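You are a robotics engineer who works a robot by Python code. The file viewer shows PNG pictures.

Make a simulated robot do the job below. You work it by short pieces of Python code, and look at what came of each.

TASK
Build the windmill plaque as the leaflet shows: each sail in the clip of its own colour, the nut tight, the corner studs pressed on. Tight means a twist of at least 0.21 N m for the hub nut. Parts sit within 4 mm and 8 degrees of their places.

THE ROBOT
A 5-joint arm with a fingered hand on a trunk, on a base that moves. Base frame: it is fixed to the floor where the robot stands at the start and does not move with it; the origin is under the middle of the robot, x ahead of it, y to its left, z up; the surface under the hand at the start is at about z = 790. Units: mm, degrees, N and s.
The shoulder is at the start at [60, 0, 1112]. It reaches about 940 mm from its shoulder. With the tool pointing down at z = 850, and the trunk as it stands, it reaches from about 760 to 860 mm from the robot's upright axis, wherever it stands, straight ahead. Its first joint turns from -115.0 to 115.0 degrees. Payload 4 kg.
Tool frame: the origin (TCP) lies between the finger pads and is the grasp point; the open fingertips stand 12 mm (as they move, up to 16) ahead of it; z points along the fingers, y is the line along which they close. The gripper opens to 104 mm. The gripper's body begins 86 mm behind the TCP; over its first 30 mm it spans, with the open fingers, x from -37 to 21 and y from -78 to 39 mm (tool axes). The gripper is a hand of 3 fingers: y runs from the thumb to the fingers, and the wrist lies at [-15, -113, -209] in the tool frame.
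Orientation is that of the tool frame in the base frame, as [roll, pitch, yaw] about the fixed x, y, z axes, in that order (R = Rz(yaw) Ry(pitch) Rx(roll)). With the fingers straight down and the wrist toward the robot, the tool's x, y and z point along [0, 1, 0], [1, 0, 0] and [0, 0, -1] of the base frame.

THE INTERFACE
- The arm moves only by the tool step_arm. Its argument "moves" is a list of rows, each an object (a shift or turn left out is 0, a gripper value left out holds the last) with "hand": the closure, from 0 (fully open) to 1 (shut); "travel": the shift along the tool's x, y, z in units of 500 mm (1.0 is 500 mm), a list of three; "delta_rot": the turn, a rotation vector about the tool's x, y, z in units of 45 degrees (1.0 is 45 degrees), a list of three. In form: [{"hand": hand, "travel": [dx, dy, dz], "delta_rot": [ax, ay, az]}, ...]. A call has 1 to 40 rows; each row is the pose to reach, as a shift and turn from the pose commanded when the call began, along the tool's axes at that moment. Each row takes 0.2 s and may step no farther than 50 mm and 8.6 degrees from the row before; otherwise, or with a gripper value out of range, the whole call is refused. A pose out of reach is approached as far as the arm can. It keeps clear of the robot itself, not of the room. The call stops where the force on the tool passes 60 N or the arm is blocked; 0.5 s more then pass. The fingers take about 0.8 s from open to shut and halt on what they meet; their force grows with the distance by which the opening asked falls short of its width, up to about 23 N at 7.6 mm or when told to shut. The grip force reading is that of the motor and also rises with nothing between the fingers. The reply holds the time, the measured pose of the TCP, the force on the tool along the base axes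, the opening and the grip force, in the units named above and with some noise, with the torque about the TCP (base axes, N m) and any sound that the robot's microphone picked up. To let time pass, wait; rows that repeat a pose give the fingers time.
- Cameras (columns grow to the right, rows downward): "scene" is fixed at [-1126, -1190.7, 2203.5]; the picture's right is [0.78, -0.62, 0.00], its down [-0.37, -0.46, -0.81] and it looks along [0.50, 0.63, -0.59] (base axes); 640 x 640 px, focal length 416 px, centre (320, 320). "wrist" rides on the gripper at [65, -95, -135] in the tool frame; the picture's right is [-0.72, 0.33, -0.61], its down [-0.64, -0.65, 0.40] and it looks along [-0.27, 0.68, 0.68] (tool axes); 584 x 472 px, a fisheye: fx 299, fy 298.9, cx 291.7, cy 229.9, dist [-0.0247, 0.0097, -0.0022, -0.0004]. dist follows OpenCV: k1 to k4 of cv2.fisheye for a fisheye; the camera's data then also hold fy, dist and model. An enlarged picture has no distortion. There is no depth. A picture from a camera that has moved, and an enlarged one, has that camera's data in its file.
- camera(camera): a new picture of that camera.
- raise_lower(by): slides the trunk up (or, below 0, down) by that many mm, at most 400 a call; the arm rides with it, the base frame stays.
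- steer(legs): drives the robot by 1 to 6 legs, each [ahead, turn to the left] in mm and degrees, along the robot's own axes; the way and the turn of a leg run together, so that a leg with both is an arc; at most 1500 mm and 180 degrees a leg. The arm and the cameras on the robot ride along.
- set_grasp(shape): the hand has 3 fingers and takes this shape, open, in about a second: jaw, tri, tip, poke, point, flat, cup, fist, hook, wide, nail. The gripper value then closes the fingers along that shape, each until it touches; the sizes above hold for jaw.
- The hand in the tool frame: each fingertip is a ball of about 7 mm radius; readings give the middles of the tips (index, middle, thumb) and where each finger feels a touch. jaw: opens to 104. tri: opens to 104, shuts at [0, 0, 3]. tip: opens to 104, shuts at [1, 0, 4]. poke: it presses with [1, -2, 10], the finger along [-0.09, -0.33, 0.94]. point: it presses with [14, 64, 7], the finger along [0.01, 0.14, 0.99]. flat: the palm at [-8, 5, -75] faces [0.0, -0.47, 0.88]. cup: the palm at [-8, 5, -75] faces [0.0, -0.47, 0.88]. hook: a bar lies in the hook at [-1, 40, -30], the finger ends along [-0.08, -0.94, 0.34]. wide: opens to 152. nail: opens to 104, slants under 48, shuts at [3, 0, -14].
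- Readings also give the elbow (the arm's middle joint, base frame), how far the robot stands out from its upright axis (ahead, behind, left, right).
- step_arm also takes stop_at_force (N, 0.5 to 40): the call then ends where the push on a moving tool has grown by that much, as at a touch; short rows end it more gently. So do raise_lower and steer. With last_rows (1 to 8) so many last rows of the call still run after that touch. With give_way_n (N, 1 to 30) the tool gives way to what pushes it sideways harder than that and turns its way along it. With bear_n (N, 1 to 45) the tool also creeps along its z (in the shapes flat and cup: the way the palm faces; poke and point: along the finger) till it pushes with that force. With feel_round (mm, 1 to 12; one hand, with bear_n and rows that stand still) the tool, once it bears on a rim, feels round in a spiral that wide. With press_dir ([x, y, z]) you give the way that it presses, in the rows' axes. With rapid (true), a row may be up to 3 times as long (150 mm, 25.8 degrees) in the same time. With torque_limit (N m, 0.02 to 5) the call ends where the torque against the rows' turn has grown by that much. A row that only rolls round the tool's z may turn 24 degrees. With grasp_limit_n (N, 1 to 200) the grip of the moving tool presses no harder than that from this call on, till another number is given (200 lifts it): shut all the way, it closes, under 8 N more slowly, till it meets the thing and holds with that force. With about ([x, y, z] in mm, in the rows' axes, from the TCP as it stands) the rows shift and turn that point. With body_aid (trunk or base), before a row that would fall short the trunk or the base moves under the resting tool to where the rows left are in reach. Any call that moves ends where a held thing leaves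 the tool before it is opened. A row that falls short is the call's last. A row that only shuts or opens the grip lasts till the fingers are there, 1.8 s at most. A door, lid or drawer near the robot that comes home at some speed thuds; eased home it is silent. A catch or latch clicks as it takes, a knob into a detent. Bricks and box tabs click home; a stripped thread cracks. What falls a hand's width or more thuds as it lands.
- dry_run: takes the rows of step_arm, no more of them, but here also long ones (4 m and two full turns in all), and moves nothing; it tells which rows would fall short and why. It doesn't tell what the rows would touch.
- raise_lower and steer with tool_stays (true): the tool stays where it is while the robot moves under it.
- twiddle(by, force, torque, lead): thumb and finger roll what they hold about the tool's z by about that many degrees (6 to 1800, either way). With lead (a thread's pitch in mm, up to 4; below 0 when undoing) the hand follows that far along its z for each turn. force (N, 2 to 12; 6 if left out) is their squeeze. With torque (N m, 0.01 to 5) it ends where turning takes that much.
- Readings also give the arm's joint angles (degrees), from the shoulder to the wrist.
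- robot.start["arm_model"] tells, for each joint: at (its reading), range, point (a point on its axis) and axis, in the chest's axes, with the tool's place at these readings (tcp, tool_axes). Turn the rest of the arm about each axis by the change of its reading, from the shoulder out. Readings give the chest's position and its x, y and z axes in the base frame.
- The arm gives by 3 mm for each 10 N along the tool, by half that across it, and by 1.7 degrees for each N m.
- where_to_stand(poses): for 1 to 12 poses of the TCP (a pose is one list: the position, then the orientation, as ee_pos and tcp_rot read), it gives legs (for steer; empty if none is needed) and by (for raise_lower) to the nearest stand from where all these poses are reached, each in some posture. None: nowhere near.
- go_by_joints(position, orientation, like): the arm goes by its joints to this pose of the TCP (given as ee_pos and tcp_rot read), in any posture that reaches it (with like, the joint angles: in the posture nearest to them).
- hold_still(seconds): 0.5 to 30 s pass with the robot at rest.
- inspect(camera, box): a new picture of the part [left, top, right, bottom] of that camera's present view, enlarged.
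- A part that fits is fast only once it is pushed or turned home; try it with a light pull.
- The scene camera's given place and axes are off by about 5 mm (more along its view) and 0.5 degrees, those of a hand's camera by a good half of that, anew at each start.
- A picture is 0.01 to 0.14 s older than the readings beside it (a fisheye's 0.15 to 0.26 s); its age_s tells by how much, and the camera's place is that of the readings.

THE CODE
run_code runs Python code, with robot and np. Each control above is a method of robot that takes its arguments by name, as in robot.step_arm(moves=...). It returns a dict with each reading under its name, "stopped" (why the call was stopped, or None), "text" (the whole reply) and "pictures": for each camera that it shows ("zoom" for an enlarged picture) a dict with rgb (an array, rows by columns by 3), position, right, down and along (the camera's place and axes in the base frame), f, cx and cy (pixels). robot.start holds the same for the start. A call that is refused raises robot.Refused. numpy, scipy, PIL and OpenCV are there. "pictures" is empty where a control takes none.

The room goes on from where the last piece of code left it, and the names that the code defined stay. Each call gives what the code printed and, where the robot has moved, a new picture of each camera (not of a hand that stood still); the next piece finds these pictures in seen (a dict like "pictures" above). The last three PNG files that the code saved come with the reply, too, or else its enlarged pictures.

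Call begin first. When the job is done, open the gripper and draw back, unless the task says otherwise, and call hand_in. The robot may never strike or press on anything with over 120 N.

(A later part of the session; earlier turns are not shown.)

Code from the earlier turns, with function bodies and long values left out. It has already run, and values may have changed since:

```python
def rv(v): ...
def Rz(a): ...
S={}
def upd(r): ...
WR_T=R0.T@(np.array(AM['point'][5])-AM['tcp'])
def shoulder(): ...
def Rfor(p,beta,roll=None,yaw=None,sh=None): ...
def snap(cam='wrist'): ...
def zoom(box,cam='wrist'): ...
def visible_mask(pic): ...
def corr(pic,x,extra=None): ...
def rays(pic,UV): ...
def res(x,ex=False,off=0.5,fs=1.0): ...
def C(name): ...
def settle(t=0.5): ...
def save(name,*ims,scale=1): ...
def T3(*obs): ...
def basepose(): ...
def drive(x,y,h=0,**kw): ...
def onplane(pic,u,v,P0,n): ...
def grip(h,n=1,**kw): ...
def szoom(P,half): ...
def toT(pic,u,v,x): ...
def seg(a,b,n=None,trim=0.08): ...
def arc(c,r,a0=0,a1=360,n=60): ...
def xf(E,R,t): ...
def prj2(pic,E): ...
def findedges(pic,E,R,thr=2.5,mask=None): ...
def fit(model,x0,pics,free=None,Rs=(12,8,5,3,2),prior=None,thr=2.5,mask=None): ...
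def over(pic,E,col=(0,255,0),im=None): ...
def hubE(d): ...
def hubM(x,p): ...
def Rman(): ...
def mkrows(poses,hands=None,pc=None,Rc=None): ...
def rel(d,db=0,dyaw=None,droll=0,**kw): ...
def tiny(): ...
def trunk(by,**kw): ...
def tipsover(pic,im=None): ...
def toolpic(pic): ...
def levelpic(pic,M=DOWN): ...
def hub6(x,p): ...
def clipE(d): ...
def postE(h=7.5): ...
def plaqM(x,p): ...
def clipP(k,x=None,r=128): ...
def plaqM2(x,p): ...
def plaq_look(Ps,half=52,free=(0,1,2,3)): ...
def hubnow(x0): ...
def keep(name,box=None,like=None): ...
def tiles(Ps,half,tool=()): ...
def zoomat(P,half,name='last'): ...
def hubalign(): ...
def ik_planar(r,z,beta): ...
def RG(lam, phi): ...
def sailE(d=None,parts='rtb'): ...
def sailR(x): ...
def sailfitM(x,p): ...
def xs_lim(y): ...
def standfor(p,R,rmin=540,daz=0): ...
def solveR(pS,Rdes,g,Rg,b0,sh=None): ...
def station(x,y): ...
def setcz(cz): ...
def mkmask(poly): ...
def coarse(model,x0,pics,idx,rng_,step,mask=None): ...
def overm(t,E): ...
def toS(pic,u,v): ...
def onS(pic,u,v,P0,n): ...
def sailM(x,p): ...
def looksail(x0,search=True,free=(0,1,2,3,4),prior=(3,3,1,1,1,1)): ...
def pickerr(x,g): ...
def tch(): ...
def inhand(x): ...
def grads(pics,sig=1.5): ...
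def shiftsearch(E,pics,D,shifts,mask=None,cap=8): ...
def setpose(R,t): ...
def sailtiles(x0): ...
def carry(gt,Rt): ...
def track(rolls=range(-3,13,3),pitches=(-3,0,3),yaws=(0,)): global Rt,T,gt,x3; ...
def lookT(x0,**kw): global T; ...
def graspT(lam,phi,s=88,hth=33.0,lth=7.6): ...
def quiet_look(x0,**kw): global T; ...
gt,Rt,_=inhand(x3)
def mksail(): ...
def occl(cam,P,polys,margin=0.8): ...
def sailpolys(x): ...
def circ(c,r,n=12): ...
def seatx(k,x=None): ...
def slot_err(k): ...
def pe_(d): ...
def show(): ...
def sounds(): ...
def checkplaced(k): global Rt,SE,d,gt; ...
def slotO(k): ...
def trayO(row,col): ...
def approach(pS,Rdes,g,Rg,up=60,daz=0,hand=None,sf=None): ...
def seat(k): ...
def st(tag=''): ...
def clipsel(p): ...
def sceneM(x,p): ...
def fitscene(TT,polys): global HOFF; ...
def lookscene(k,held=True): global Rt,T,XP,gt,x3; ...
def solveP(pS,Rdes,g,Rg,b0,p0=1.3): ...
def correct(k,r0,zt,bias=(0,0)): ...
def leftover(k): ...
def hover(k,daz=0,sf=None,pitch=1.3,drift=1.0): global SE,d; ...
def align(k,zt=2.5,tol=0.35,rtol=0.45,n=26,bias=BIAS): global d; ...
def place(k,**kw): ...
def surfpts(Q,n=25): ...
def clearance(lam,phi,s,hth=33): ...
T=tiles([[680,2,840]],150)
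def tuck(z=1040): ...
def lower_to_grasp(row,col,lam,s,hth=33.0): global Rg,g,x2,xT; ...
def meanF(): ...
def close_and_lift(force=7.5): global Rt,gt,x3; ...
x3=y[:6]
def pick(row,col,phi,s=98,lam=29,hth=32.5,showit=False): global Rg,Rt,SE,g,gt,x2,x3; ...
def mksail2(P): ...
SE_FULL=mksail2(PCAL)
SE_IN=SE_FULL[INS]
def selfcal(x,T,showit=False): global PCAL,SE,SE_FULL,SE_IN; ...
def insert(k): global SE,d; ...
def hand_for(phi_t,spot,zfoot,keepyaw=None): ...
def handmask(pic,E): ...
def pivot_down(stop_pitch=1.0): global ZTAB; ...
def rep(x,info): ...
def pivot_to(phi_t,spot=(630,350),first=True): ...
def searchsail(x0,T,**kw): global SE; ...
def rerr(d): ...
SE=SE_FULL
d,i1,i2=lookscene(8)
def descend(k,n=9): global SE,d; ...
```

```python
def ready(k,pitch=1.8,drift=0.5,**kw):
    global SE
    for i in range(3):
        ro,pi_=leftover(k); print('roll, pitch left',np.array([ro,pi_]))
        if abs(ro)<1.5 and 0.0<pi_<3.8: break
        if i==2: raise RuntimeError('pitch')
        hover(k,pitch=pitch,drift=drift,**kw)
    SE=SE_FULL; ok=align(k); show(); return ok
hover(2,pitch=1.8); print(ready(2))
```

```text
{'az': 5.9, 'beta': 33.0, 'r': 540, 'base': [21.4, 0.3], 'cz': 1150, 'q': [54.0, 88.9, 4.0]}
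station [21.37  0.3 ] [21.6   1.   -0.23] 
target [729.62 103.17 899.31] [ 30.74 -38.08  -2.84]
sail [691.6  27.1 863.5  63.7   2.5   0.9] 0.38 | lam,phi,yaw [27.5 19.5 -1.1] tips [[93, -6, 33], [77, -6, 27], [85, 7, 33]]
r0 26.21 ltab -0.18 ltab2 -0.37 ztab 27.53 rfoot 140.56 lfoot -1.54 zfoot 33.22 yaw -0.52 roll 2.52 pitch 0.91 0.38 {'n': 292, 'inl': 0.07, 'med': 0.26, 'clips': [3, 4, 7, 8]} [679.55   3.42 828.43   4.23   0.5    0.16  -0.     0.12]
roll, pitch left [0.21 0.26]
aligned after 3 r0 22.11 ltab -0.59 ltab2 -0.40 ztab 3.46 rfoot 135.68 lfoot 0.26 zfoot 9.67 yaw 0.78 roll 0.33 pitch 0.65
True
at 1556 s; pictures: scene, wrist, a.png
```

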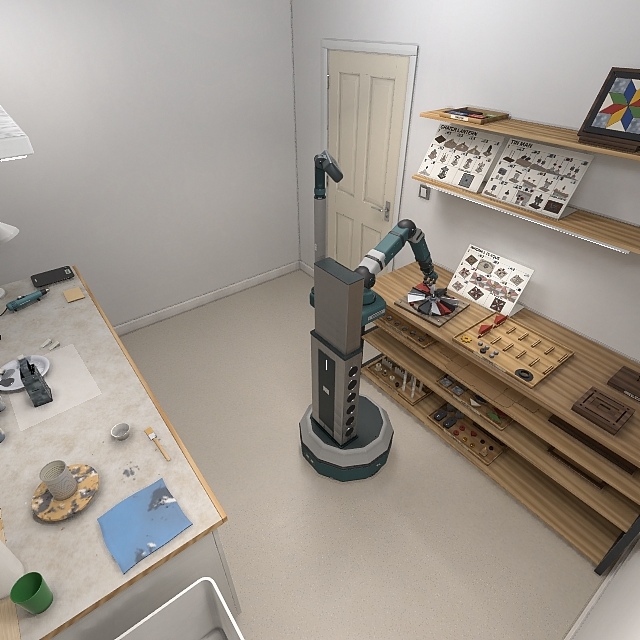

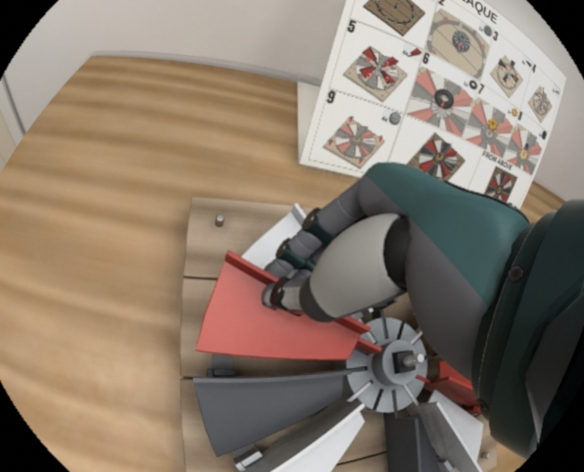

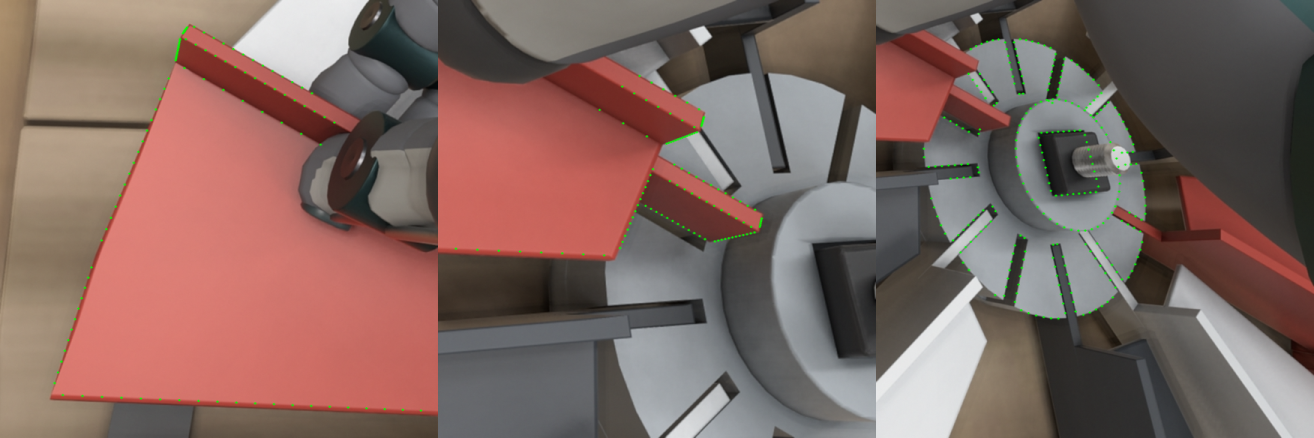

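```python
ok=descend(2); print(ok)
if ok: seat(2)
```

```text
ztab -0.4 zfoot 5.8 ltab -0.4 lfoot 0.3 r0 22.5 rf 136.1 pitch 0.7 F [ 0.7 -0.3 -0.9] 0.37 242
   ztab -4.1 zfoot 2.3 ltab -0.4 lfoot 0.4 r0 22.0 rf 135.5 pitch 0.6 F [-0.9  0.4  0.4] 0.38 250
   ztab -8.3 zfoot -2.6 ltab -0.3 lfoot -0.3 r0 22.3 rf 135.8 pitch 0.9 F [ 1.3 -0.1  0.3] 0.38 234
   ztab -11.2 zfoot -5.8 ltab -0.3 lfoot -0.4 r0 22.2 rf 135.8 pitch 1.1 F [-0.3 -0.2 -1.1] 0.36 234
   ztab -16.1 zfoot -9.8 ltab -0.4 lfoot -0.5 r0 22.2 rf 135.8 pitch 0.6 F [ 0.2 -0.9  0. ] 0.36 234
True
  (force stop) trunk [726.6 101.9 852.7] [ 0.9 -0.5  0. ]
  tips [[5.1, 14.0, 4.1], [-10.6, 14.2, 4.4], [0.4, -14.4, 3.2]] touch None w 14.7 gf 0.1 F ['mean force: [0.45, -0.21, 0.13]']
placed 2 r0 22.30 ltab -1.08 ltab2 -0.95 ztab -17.04 rfoot 136.12 lfoot -0.49 zfoot -9.74 yaw 0.29 roll -2.80 pitch 0.10 0.36 284
at 1568 s; pictures: scene, wrist, a.png
```

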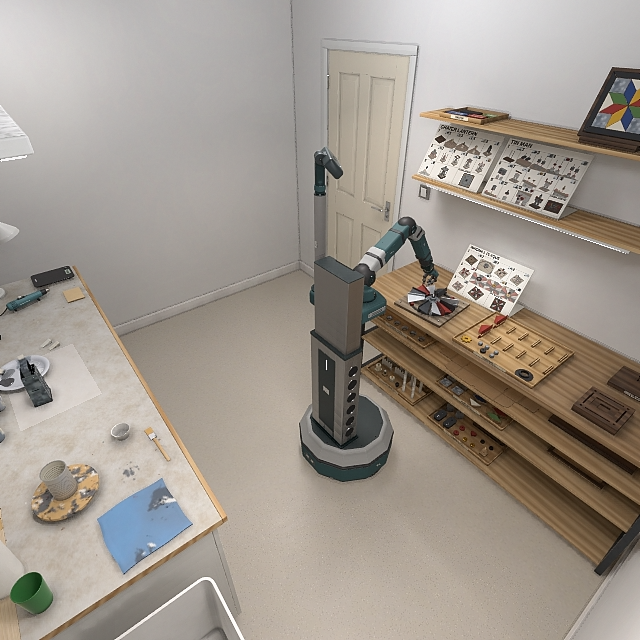

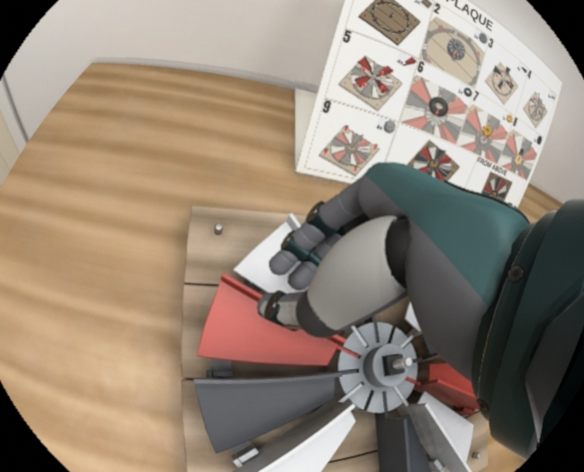

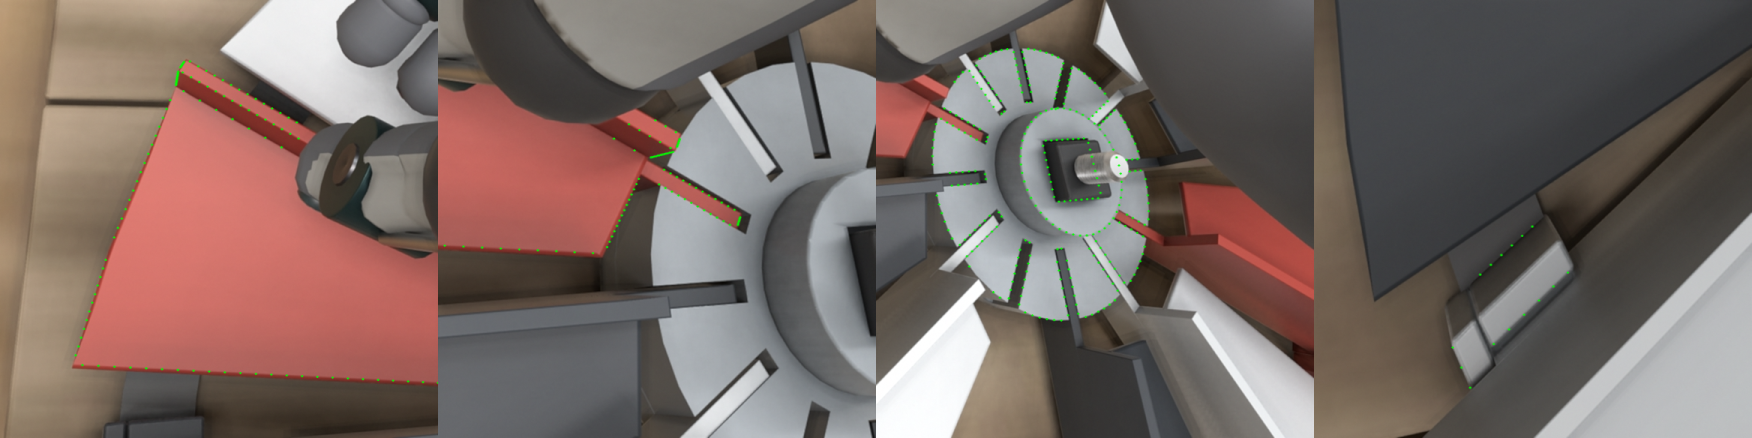

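```python
pick(0,0,22,s=86,lam=28.5,showit=False)
track(rolls=(-2,0,2),pitches=(-2,0,2),yaws=(-1.5,0,1.5)); st()
tiny()
```

```text
{'az': -56.5, 'beta': 35.4, 'r': 654.9, 'base': [181.4, 265.6], 'cz': 1150, 'q': [76.0, 47.5, 21.2]}
station [181.44 265.61] [179.1  265.6   -0.41] 
target [ 699.6  -363.27  875.38] [ 35.41 -40.21  -0.03]
phi 22.01668036676899 e [-0.04  0.33  0.27] {'n': 588, 'inl': 0.35, 'med': 0.27, 'sc': 1712} touch None
selfcal [ 615.6  -360.97  795.35   -1.08   -2.5     0.  ] [ 0.    0.   -0.07  0.    0.2  -0.06 -0.31  0.01 -0.06  0.03 -0.1   0.  ] {'n': 588, 'inl': 0.37, 'med': 0.21}
e [-0.12  0.45  0.38]
  tips [[5.8, 5.1, 3.9], [-10.9, 5.9, 3.2], [0.5, -8.3, 3.3]] touch [[5.7, 0.2, 5.2], [-10.9, 1.0, 4.1], [-2.2, -6.5, 4.6]] w 1.1 gf 7.2 F ['mean force: [0.58, -0.05, 0.85]']
sail [ 615.9 -364.8  812.5    1.6   -2.4   -1.8] 0.39 | lam,phi,yaw [26.2 20.1 -3.3] tips [[93, -7, 31], [77, -7, 26], [87, 7, 33]]
sail [ 617.9 -364.5  882.8    1.7   -2.3   -1.8] 0.38 | lam,phi,yaw [26.2 20.1 -3.4] tips [[93, -7, 31], [77, -7, 26], [87, 7, 33]]
 t 1606.8 p [ 702.64 -362.59  919.51] abr [-56.19  35.49 -40.34  -0.07] F [ 0.   0.2 -0.4] T [0.   0.   0.01] w 1.1 gf 7.6 q [55.9 78.  46.1 20.3 40.2] base [178.8 262.3  -0.5] cz 1256.3
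at 1607 s; pictures: scene, wrist, n.png
```

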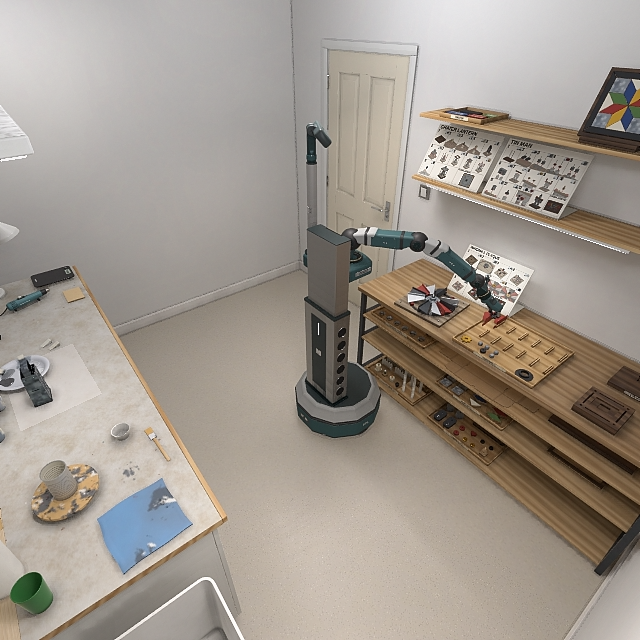

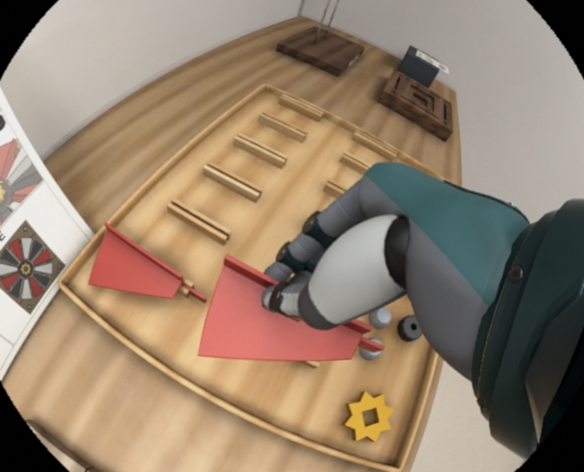

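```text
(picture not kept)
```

```python
for ph in (6,-10):
    p,b,r,yw=hand_for(ph,[630,350],805); R=Rfor(p,b,r); w=p+R@WR_T; sh=shoulder(); rr=np.linalg.norm((w-sh)[:2])
    print(ph,p,b,r,yw,rr,ik_planar(rr,w[2]-1200,b), 'tab at',np.r_[630,350,0]+Rz(yw)@[-112,0,0])
```

```text
6 [631.35 332.88 844.3 ] 27.613320970880782 -13.085421055695312 88.11758825837735 313.70652673184395 (np.float64(43.618508062096126), np.float64(133.92297421473873), np.float64(-25.154803247715634)) tab at [626.32 238.06   0.  ]
-10 [634.62 346.34 847.48] 29.477025551957293 20.566329159500555 122.72906384709016 319.30538813588936 (np.float64(43.00916062270926), np.float64(133.23801683176097), np.float64(-25.72420300642753)) tab at [690.55 255.78   0.  ]
at 1607 s; pictures: none, as the robot has not moved
```

```python
tuck(); upd(robot.steer(legs=[[-84,0]])); st()
pivot_to(6); tiny()
```

```text
t 1613.9 p [ 581.5   65.9 1042.8] abr [-29.39  35.67 -40.49   0.07] F [-0.3  0.2 -0.7] T [ 0.01 -0.03  0.  ] w 1.0 gf 7.4 q [ 28.8  36.8 130.6 -23.   40.7] base [ 95.6 266.3  -0.3] cz 1330.8  
sail [626.3 242.4 830.3  89.1   2.1  13.2] 0.35 | lam,phi,yaw [27.9 19.4 -4.9] tips [[92, -7, 32], [75, -6, 27], [86, 8, 33]]
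sail [626.7 242.  814.5  89.1   2.1  12.9] 0.36 | lam,phi,yaw [28.  19.1 -5.1] tips [[92, -7, 32], [75, -6, 27], [86, 8, 33]]
foot [628.45 351.2  789.62] [0.22 0.2  0.12]
F [-0.45 -0.17  0.79]
sail [626.8 240.3 809.1  89.5   2.7   9.7] 0.34 | lam,phi,yaw [28.9 15.9 -5.3] tips [[93, -5, 32], [74, -6, 27], [86, 8, 33]]
F [ 0.29 -0.31  2.09]
sail [623.7 239.3 800.7  88.7   2.8   5. ] 0.36 | lam,phi,yaw [29.5 11.3 -5.1] tips [[93, -5, 31], [74, -6, 28], [87, 8, 33]]
F [-0.05 -0.79  1.59]
sail [624.6 239.5 791.7  88.3   4.1   0.3] 0.33 | lam,phi,yaw [31.2  6.6 -4.9] tips [[93, -5, 31], [76, -7, 28], [86, 7, 31]]
sail [623.9 237.5 810.6  88.2   5.    2.9] 0.34 | lam,phi,yaw [31.9  9.2 -4.3] tips [[92, -7, 31], [76, -7, 28], [87, 7, 32]]
at 1631 s; pictures: scene, wrist, n.png
```

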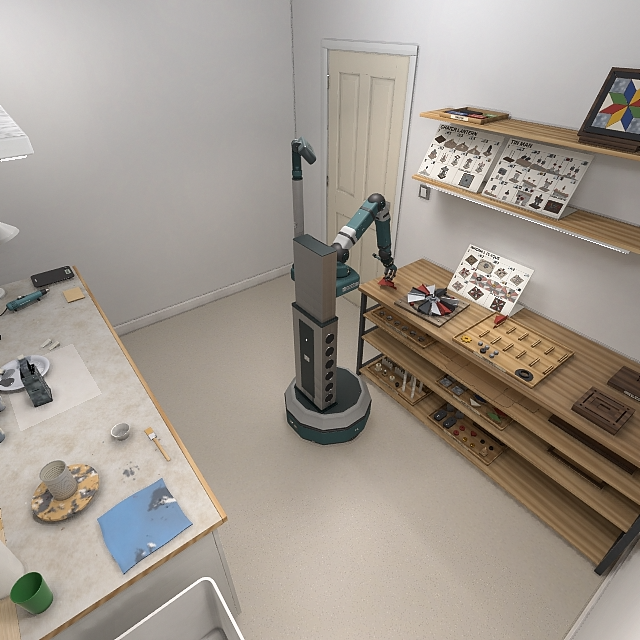

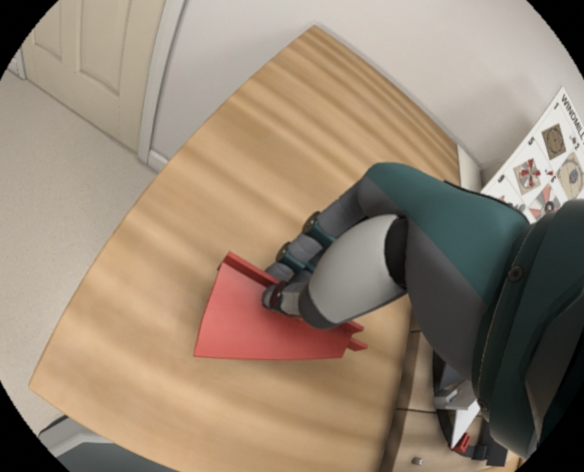

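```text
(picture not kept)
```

```python
pivot_to(-11,first=False)
grip(1.0,3,grasp_limit_n=9.5); settle(); track(rolls=(-2,0,2),pitches=(-2,0,2),yaws=(-1.5,0,1.5)); tch()
o,R=slotO(5); Rp=R@rv([0,1.8,0])@rv([-0.5,0,0]); print(standfor(o+Rp@gt,Rp@Rt)); tiny()
```

```text
sail [680.1 257.8 843.9 117.1  -0.4  20.4] 0.29 | lam,phi,yaw [32.3  9.2 -2.4] tips [[91, -7, 31], [76, -6, 27], [86, 6, 33]]
  (force stop) trunk [638.  339.6 831.1] [-0.2  0.6  0.4]
sail [681.8 257.8 829.2 117.7  -0.6  20. ] 0.37 | lam,phi,yaw [32.   8.8 -3. ] tips [[92, -7, 31], [77, -6, 27], [87, 6, 33]]
foot [632.94 351.   790.87] [0.33 0.36 0.47]
F [ 0.01 -0.08  1.27]
sail [682.  257.2 821.8 117.9   0.5  16.1] 0.3 | lam,phi,yaw [33.   5.2 -3.6] tips [[91, -7, 30], [76, -7, 27], [86, 6, 32]]
F [-0.46 -0.37  2.53]
sail [683.8 254.6 810.7 118.4   0.2  10.5] 0.29 | lam,phi,yaw [32.9 -0.7 -4.1] tips [[91, -8, 29], [75, -7, 28], [86, 6, 32]]
F [-0.37 -0.02  1.93]
sail [682.5 252.5 800.  117.8  -0.7   5.3] 0.26 | lam,phi,yaw [32.3 -5.8 -4. ] tips [[90, -8, 28], [75, -7, 29], [86, 7, 31]]
F [-0.02 -0.54  2.36]
sail [685.4 252.4 791.2 118.1  -1.3   0.3] 0.32 | lam,phi,yaw [ 32.  -11.   -4.1] tips [[92, -7, 29], [76, -6, 31], [88, 8, 33]]
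sail [686.  255.  801.5 119.2  -0.8  -1. ] 0.1 | lam,phi,yaw [ 32.6 -12.3  -5.4] tips [[89, -6, 31], [72, -4, 36], [86, 9, 35]]
sail [686.6 253.4 804.9 119.2  -0.8   0.8] 0.11 | lam,phi,yaw [ 32.4 -10.5  -5.4] tips [[90, -6, 31], [74, -5, 34], [86, 9, 34]]
  tips [[5.4, 5.3, 3.8], [-10.7, 6.0, 3.2], [-0.2, -9.7, 2.7]] touch [[6.2, 0.0, 4.0], [-10.9, 0.0, 2.7], [0.5, -4.6, 4.5]] w 0.7 gf 6.2 F ['mean force: [0.06, 0.09, -0.08]']
{'az': np.float64(40.63623369119946), 'beta': np.float64(35.033881839593505), 'r': 540, 'base': array([  34.45, -370.54]), 'cz': 1150, 'q': array([53.02, 89.28,  2.67])}
at 1645 s; pictures: scene, wrist, n.png
```

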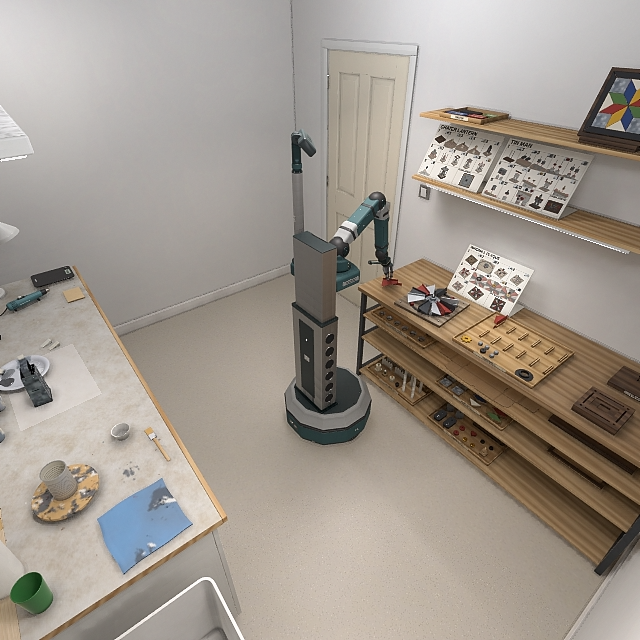

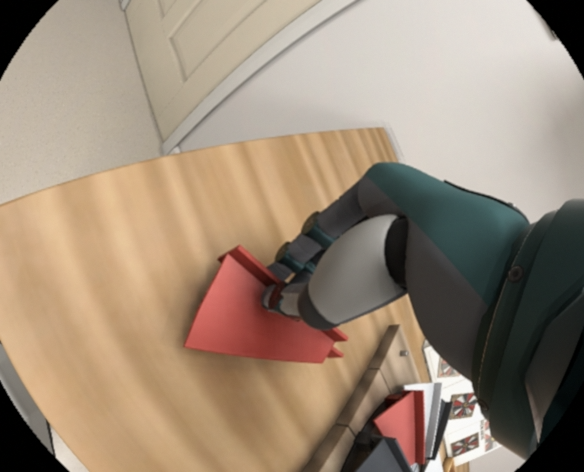

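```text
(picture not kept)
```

```python
info=track(rolls=(-3,0,3),pitches=(-2,1,4,7),yaws=(-3,-1.5,0,1.5))
info=track(rolls=(-2,0,2),pitches=(-2,0,2),yaws=(-1,0,1))
save('a.png',*[overm(t,sailM(x3,t)) for t in T[:2]])
o,R=slotO(5); Rp=R@rv([0,1.8,0])@rv([-0.5,0,0]); print(standfor(o+Rp@gt,Rp@Rt))
```

```text
sail [676.9 246.5 817.  115.8   2.4   6.8] 0.17 | lam,phi,yaw [35.5 -4.4 -2.3] tips [[90, -11, 29], [74, -11, 30], [85, 5, 30]]
sail [678.6 245.3 815.5 114.1   0.9   6.7] 0.3 | lam,phi,yaw [34.2 -4.6 -0.6] tips [[92, -8, 30], [76, -8, 32], [86, 7, 32]]
{'az': np.float64(54.57595153346277), 'beta': np.float64(35.21307040373499), 'r': 540, 'base': array([ 154.93, -478.8 ]), 'cz': 1150, 'q': array([53.31, 89.18,  2.3 ])}
at 1645 s; pictures: a.png
```

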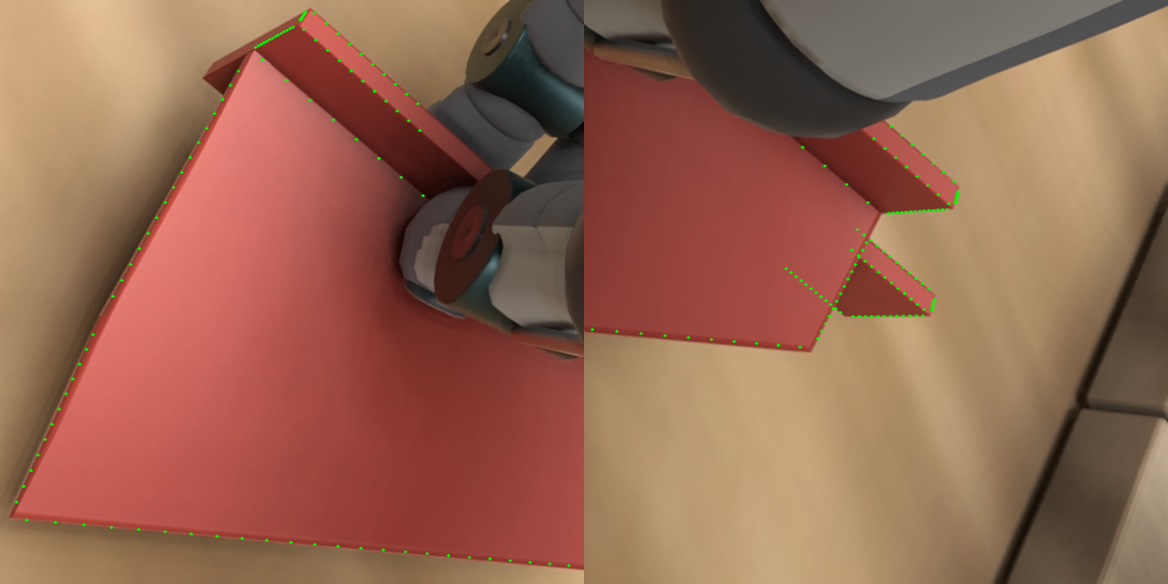

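```python
trunk(60); settle(); track(rolls=(-2,0,2),pitches=(-2,0,2),yaws=(-1,0,1))
hover(5,pitch=1.8,drift=0.5); print(leftover(5)); show()
```

```text
sail [678.7 244.9 875.4 114.    0.9   6.7] 0.25 | lam,phi,yaw [34.2 -4.6 -0.5] tips [[91, -8, 30], [75, -8, 31], [86, 7, 32]]
{'az': 54.6, 'beta': 35.3, 'r': 540, 'base': [155.2, -479.0], 'cz': 1150, 'q': [53.3, 89.2, 2.2]}
station [ 155.16 -478.97] [ 157.1  -480.7    -0.15] 
target [580.11  52.97 900.88] [34.68 10.5  -1.33]
sail [659.6  15.3 866.9 156.5   0.5  -0. ] 0.25 | lam,phi,yaw [34.6 -6.1 -2.6] tips [[92, -6, 30], [75, -7, 32], [86, 7, 32]]
r0 22.61 ltab -3.71 ltab2 -3.07 ztab 31.14 rfoot 137.14 lfoot 1.40 zfoot 38.64 yaw 2.18 roll 0.26 pitch 0.00 0.26 {'n': 209, 'inl': 0.05, 'med': 0.36, 'clips': [6, 5, 7, 10]} [678.96   2.62 828.64   4.27  -0.88  -0.42  -0.     0.02]
(np.float64(-0.10078626281598069), np.float64(-1.1734395941758076))
at 1677 s; pictures: scene, wrist, a.png
```

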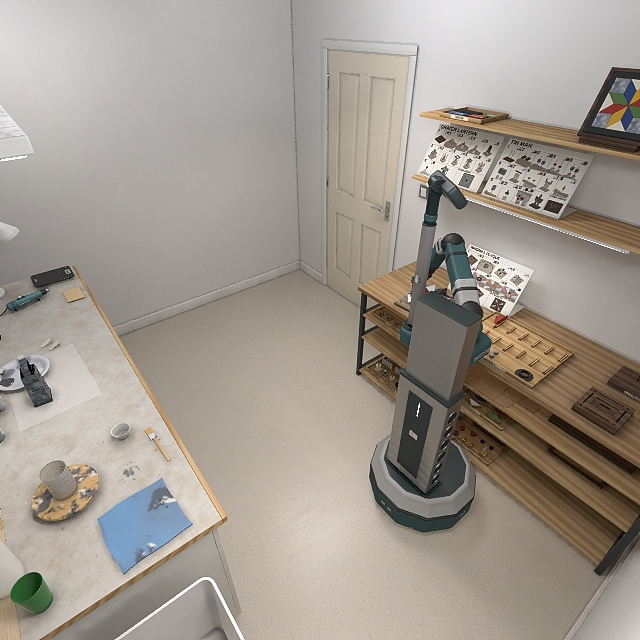

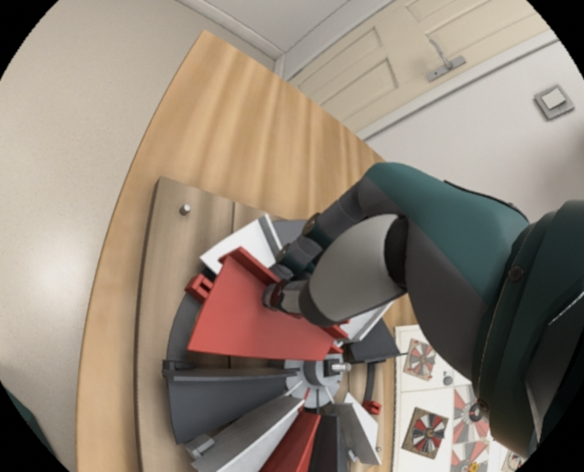

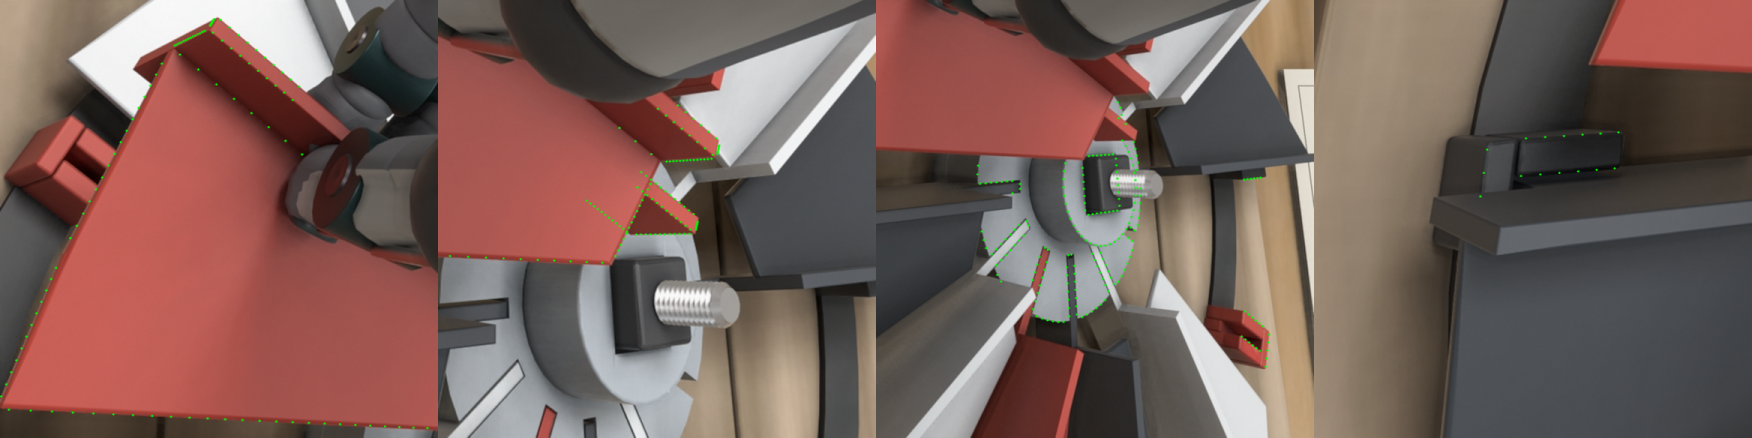

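```python
print(ready(5,pitch=2.0,drift=0.0))
```

```text
roll, pitch left [-0.1  -1.17]
{'az': 50.2, 'beta': 35.3, 'r': 540, 'base': [113.4, -447.6], 'cz': 1150, 'q': [53.4, 89.2, 2.2]}
station [ 113.4  -447.59] [ 112.   -448.5    -0.98] 
target [579.29  52.76 899.97] [35.21 13.68 -1.77]
sail [659.8  15.4 865.4 156.3   0.7   0.3] 0.26 | lam,phi,yaw [35.1 -7.6 -4.8] tips [[92, -6, 30], [75, -6, 31], [87, 6, 31]]
r0 22.53 ltab -3.69 ltab2 -3.10 ztab 29.10 rfoot 137.29 lfoot 0.88 zfoot 36.01 yaw 1.95 roll 0.62 pitch 0.29 0.26 {'n': 209, 'inl': 0.05, 'med': 0.39, 'clips': [6, 5, 7, 10]} [679.47   2.49 828.94   4.3   -1.05  -0.27  -0.    -0.04]
roll, pitch left [-0.14 -0.75]
{'az': 46.3, 'beta': 36.3, 'r': 540, 'base': [76.2, -421.1], 'cz': 1150, 'q': [53.6, 89.1, 1.0]}
station [  76.2  -421.14] [  74.2  -421.7     0.74] 
target [578.61  52.04 899.8 ] [36.29 16.15 -1.93]
sail [660.3  11.7 868.3 152.5  -0.    2.9] 0.27 | lam,phi,yaw [35.2 -6.8 -2.9] tips [[94, -3, 31], [77, -4, 34], [88, 7, 33]]
r0 20.69 ltab -0.01 ltab2 -0.51 ztab 33.20 rfoot 135.27 lfoot -3.47 zfoot 34.84 yaw -1.95 roll -0.04 pitch 2.95 0.27 {'n': 167, 'inl': 0.04, 'med': 0.38, 'clips': [6, 5, 7, 10]} [679.89   2.76 827.65   4.42  -0.93  -0.11  -0.01  -0.24]
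roll, pitch left [0.17 4.18]
Traceback (most recent call last):
  File "code119", line 1, in <module>
    print(ready(5,pitch=2.0,drift=0.0))
          ~~~~~^^^^^^^^^^^^^^^^^^^^^^^
  File "code111", line 6, in ready
    if i==2: raise RuntimeError('pitch')
             ^^^^^^^^^^^^^^^^^^^^^^^^^^^
RuntimeError: pitch
at 1728 s; pictures: scene, wrist, 3128_zoom.png, 3129_zoom.png, 3130_zoom.png
```

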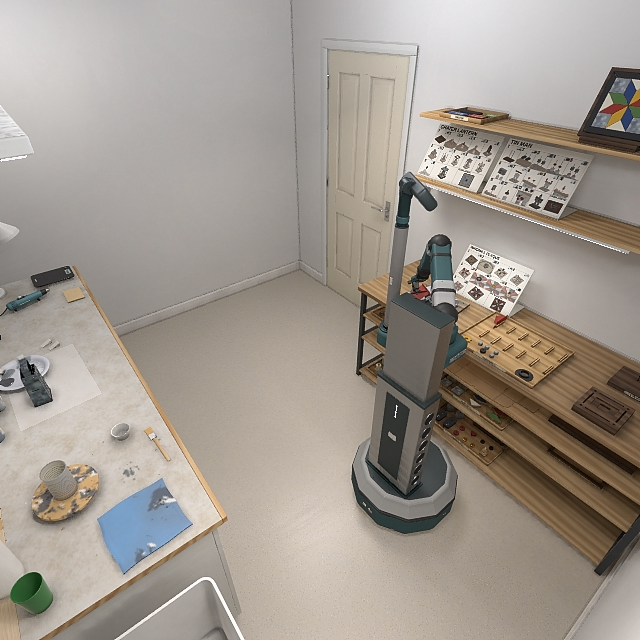

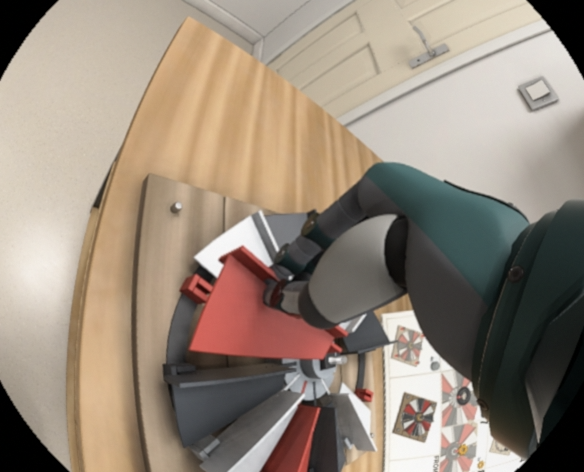

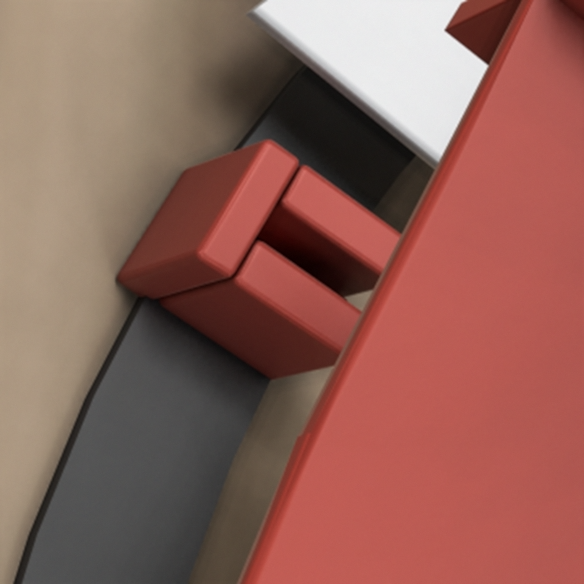

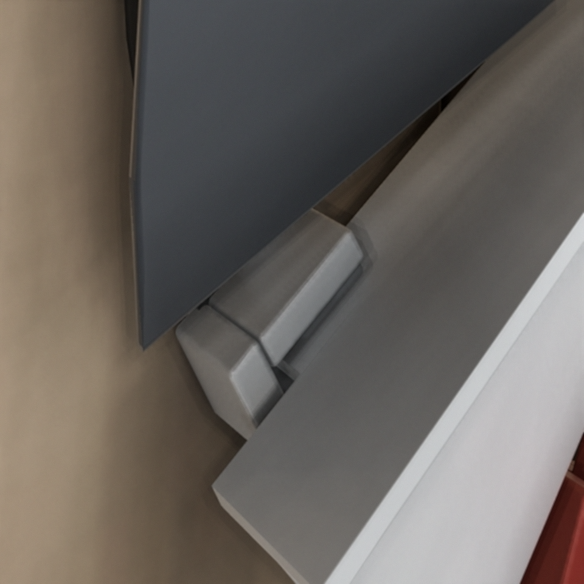

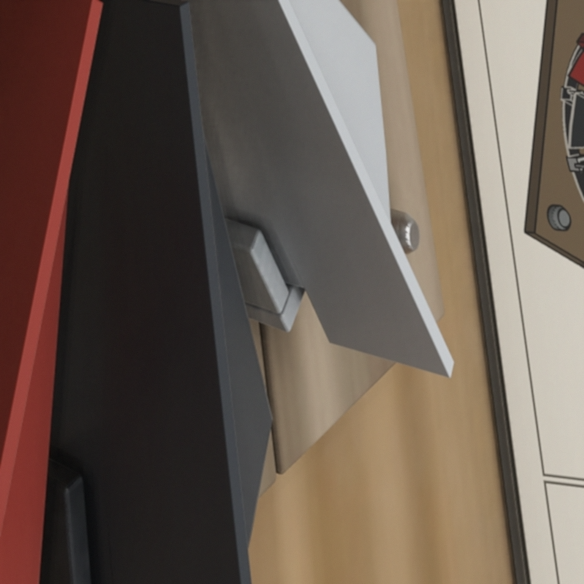

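```python
for i in range(3):
    settle(1.0); info=track(rolls=(-2,0,2),pitches=(-2,0,2),yaws=(-2,-1,0,1,2)); print(leftover(5))
tch()
save('a.png',*[overm(t,sailM(x3,t)) for t in T[:2]])
```

```text
sail [660.3  12.  868.  152.5  -0.    2.9] 0.28 | lam,phi,yaw [35.2 -6.7 -2.9] tips [[94, -3, 31], [77, -4, 34], [88, 7, 33]]
(np.float64(0.16504677387882943), np.float64(4.173518341693936))
sail [660.2  12.1 868.1 152.5   0.    2.8] 0.28 | lam,phi,yaw [35.3 -6.8 -3. ] tips [[94, -3, 31], [77, -4, 34], [88, 7, 33]]
(np.float64(0.1564701740929011), np.float64(4.066919593250412))
sail [658.8  11.6 868.8 152.6   0.3   2.5] 0.25 | lam,phi,yaw [35.6 -7.1 -3.1] tips [[93, -4, 29], [76, -5, 33], [87, 6, 32]]
(np.float64(0.14053578080154525), np.float64(3.8594361630006264))
  tips [[6.2, 2.6, 3.5], [-11.0, 4.3, 2.3], [-0.2, -7.2, 2.0]] touch [[6.3, 0.9, 3.6], [-10.9, 1.7, 3.8], [1.0, -3.3, 2.4]] w 0.1 gf 9.5 F ['mean force: [-0.19, 0.05, -0.19]']
at 1731 s; pictures: scene, wrist, a.png
```

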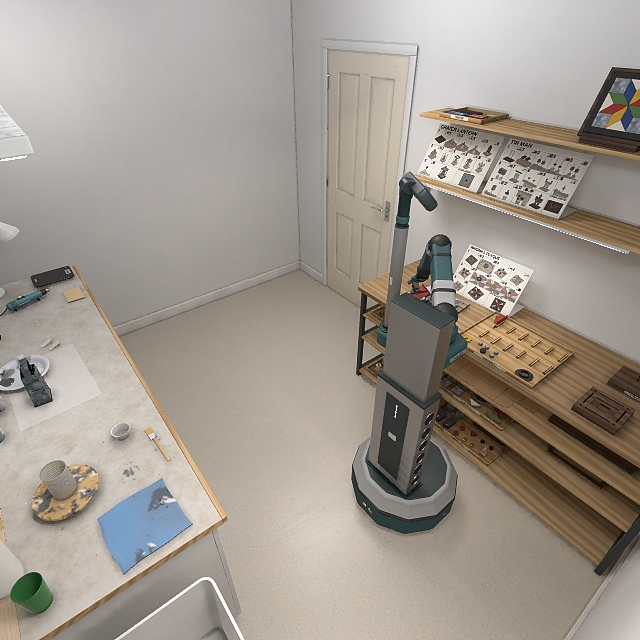

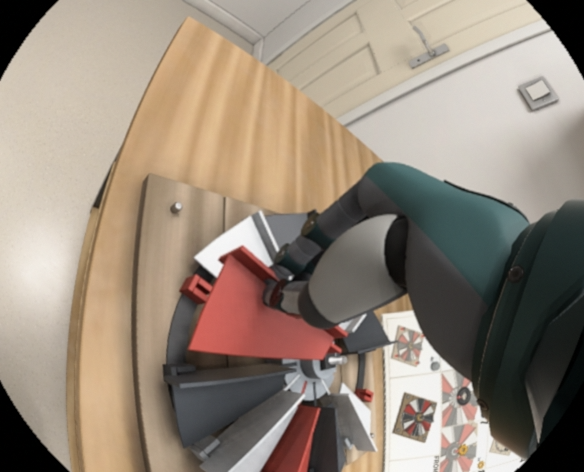

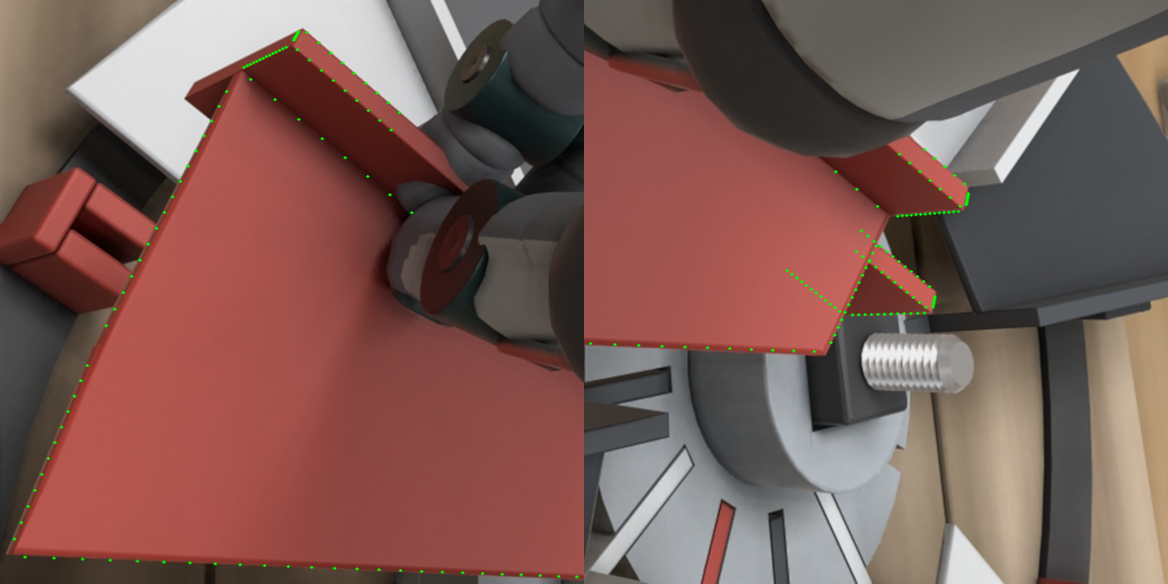

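```python
trunk(40); upd(robot.steer(legs=[[28,0]])); settle()
correct(5,22.5,70); trunk(-40); settle()
track(rolls=(-2,0,2),pitches=(-2,0,2),yaws=(-2,-1,0,1,2)); d,i1,i2=lookscene(5); print(pe_(d),leftover(5))
ro,pi_=leftover(5)
if 0<pi_<3.9: print(align(5))
show()
```

```text
sail [661.1  14.3 863.5 155.   -1.    1.7] 0.24 | lam,phi,yaw [34.8 -8.  -3.9] tips [[92, -5, 30], [76, -5, 33], [87, 6, 32]]
r0 20.67 ltab -3.96 ltab2 -3.82 ztab 29.12 rfoot 135.45 lfoot -1.75 zfoot 34.12 yaw 0.73 roll -2.37 pitch 1.26 (np.float64(-0.11118431191001141), np.float64(0.1643729684425533))
aligned after 12 r0 22.01 ltab -0.24 ltab2 -0.36 ztab 2.76 rfoot 136.72 lfoot 0.13 zfoot 5.76 yaw -0.22 roll -0.01 pitch 2.27
True
at 1753 s; pictures: scene, wrist, a.png
```

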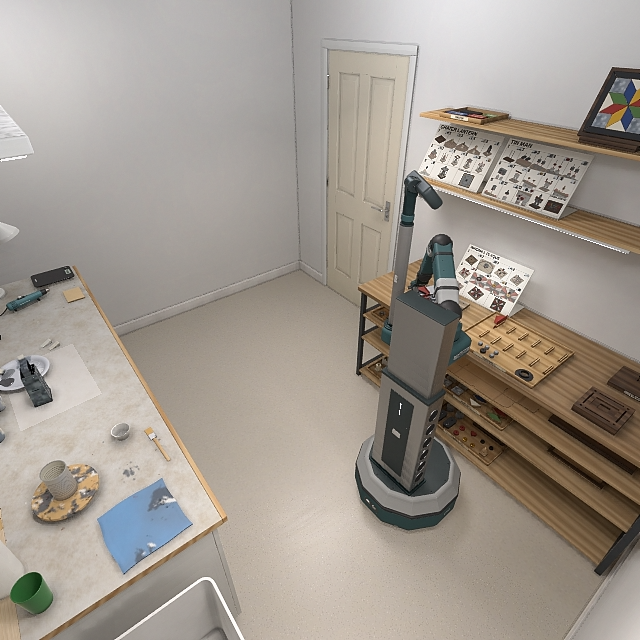

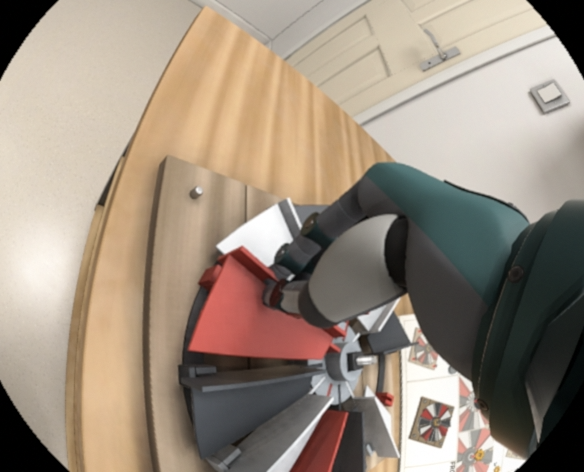

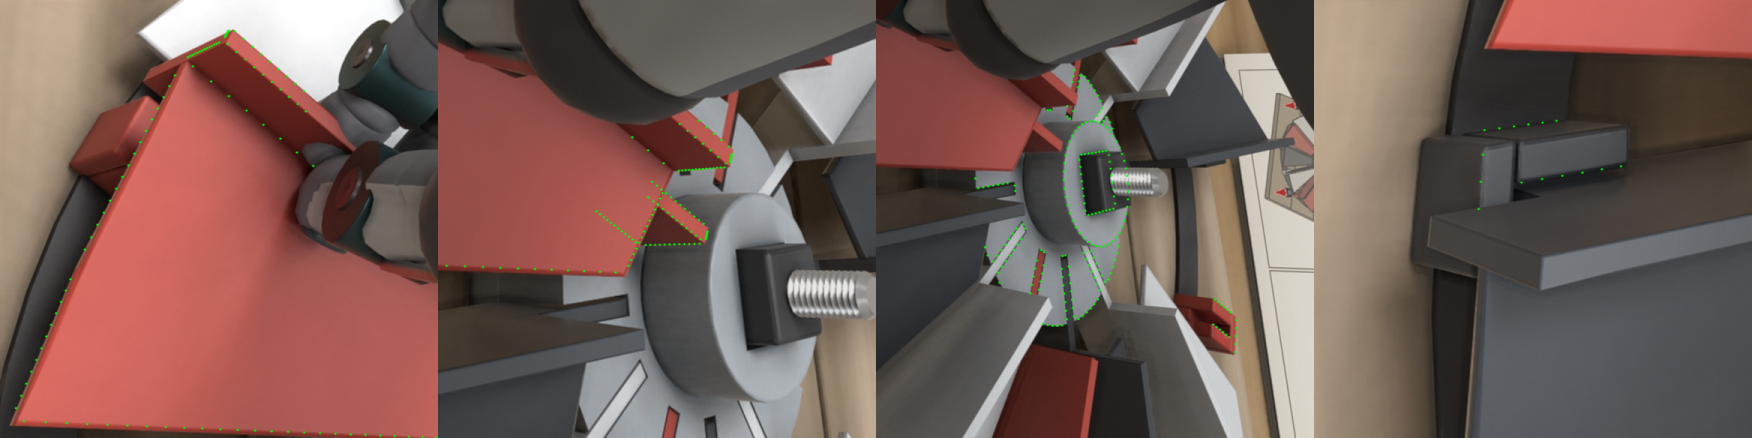

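```python
ok=descend(5); print(ok)
```

```text
ztab -1.5 zfoot 1.2 ltab -1.0 lfoot -0.8 r0 21.8 rf 136.2 pitch 2.4 F [ 0.6 -0.1 -0.8] 0.28 200
   ztab -6.1 zfoot -3.7 ltab -0.8 lfoot -0.3 r0 21.3 rf 136.3 pitch 2.6 F [ 0.4 -0.9 -0.1] 0.29 267
   ztab -9.2 zfoot -7.3 ltab -0.6 lfoot -0.3 r0 21.6 rf 136.2 pitch 2.8 F [ 0.6 -0.1  0.2] 0.29 234
  (force stop) trunk [577.7  50.5 855.8] [ 0.3 -0.3  0.6]
   ztab -12.8 zfoot -9.0 ltab -0.3 lfoot -0.1 r0 21.8 rf 136.5 pitch 1.9 F [-0.9  0.   0. ] 0.3 234
  (force stop) trunk [577.5  51.7 854.3] [-0.1 -0.6  0.3]
   ztab -15.8 zfoot -8.8 ltab -0.8 lfoot -0.2 r0 21.9 rf 137.1 pitch 0.2 F [0.  0.1 1. ] 0.28 300
True
at 1760 s; pictures: scene, wrist, a.png
```

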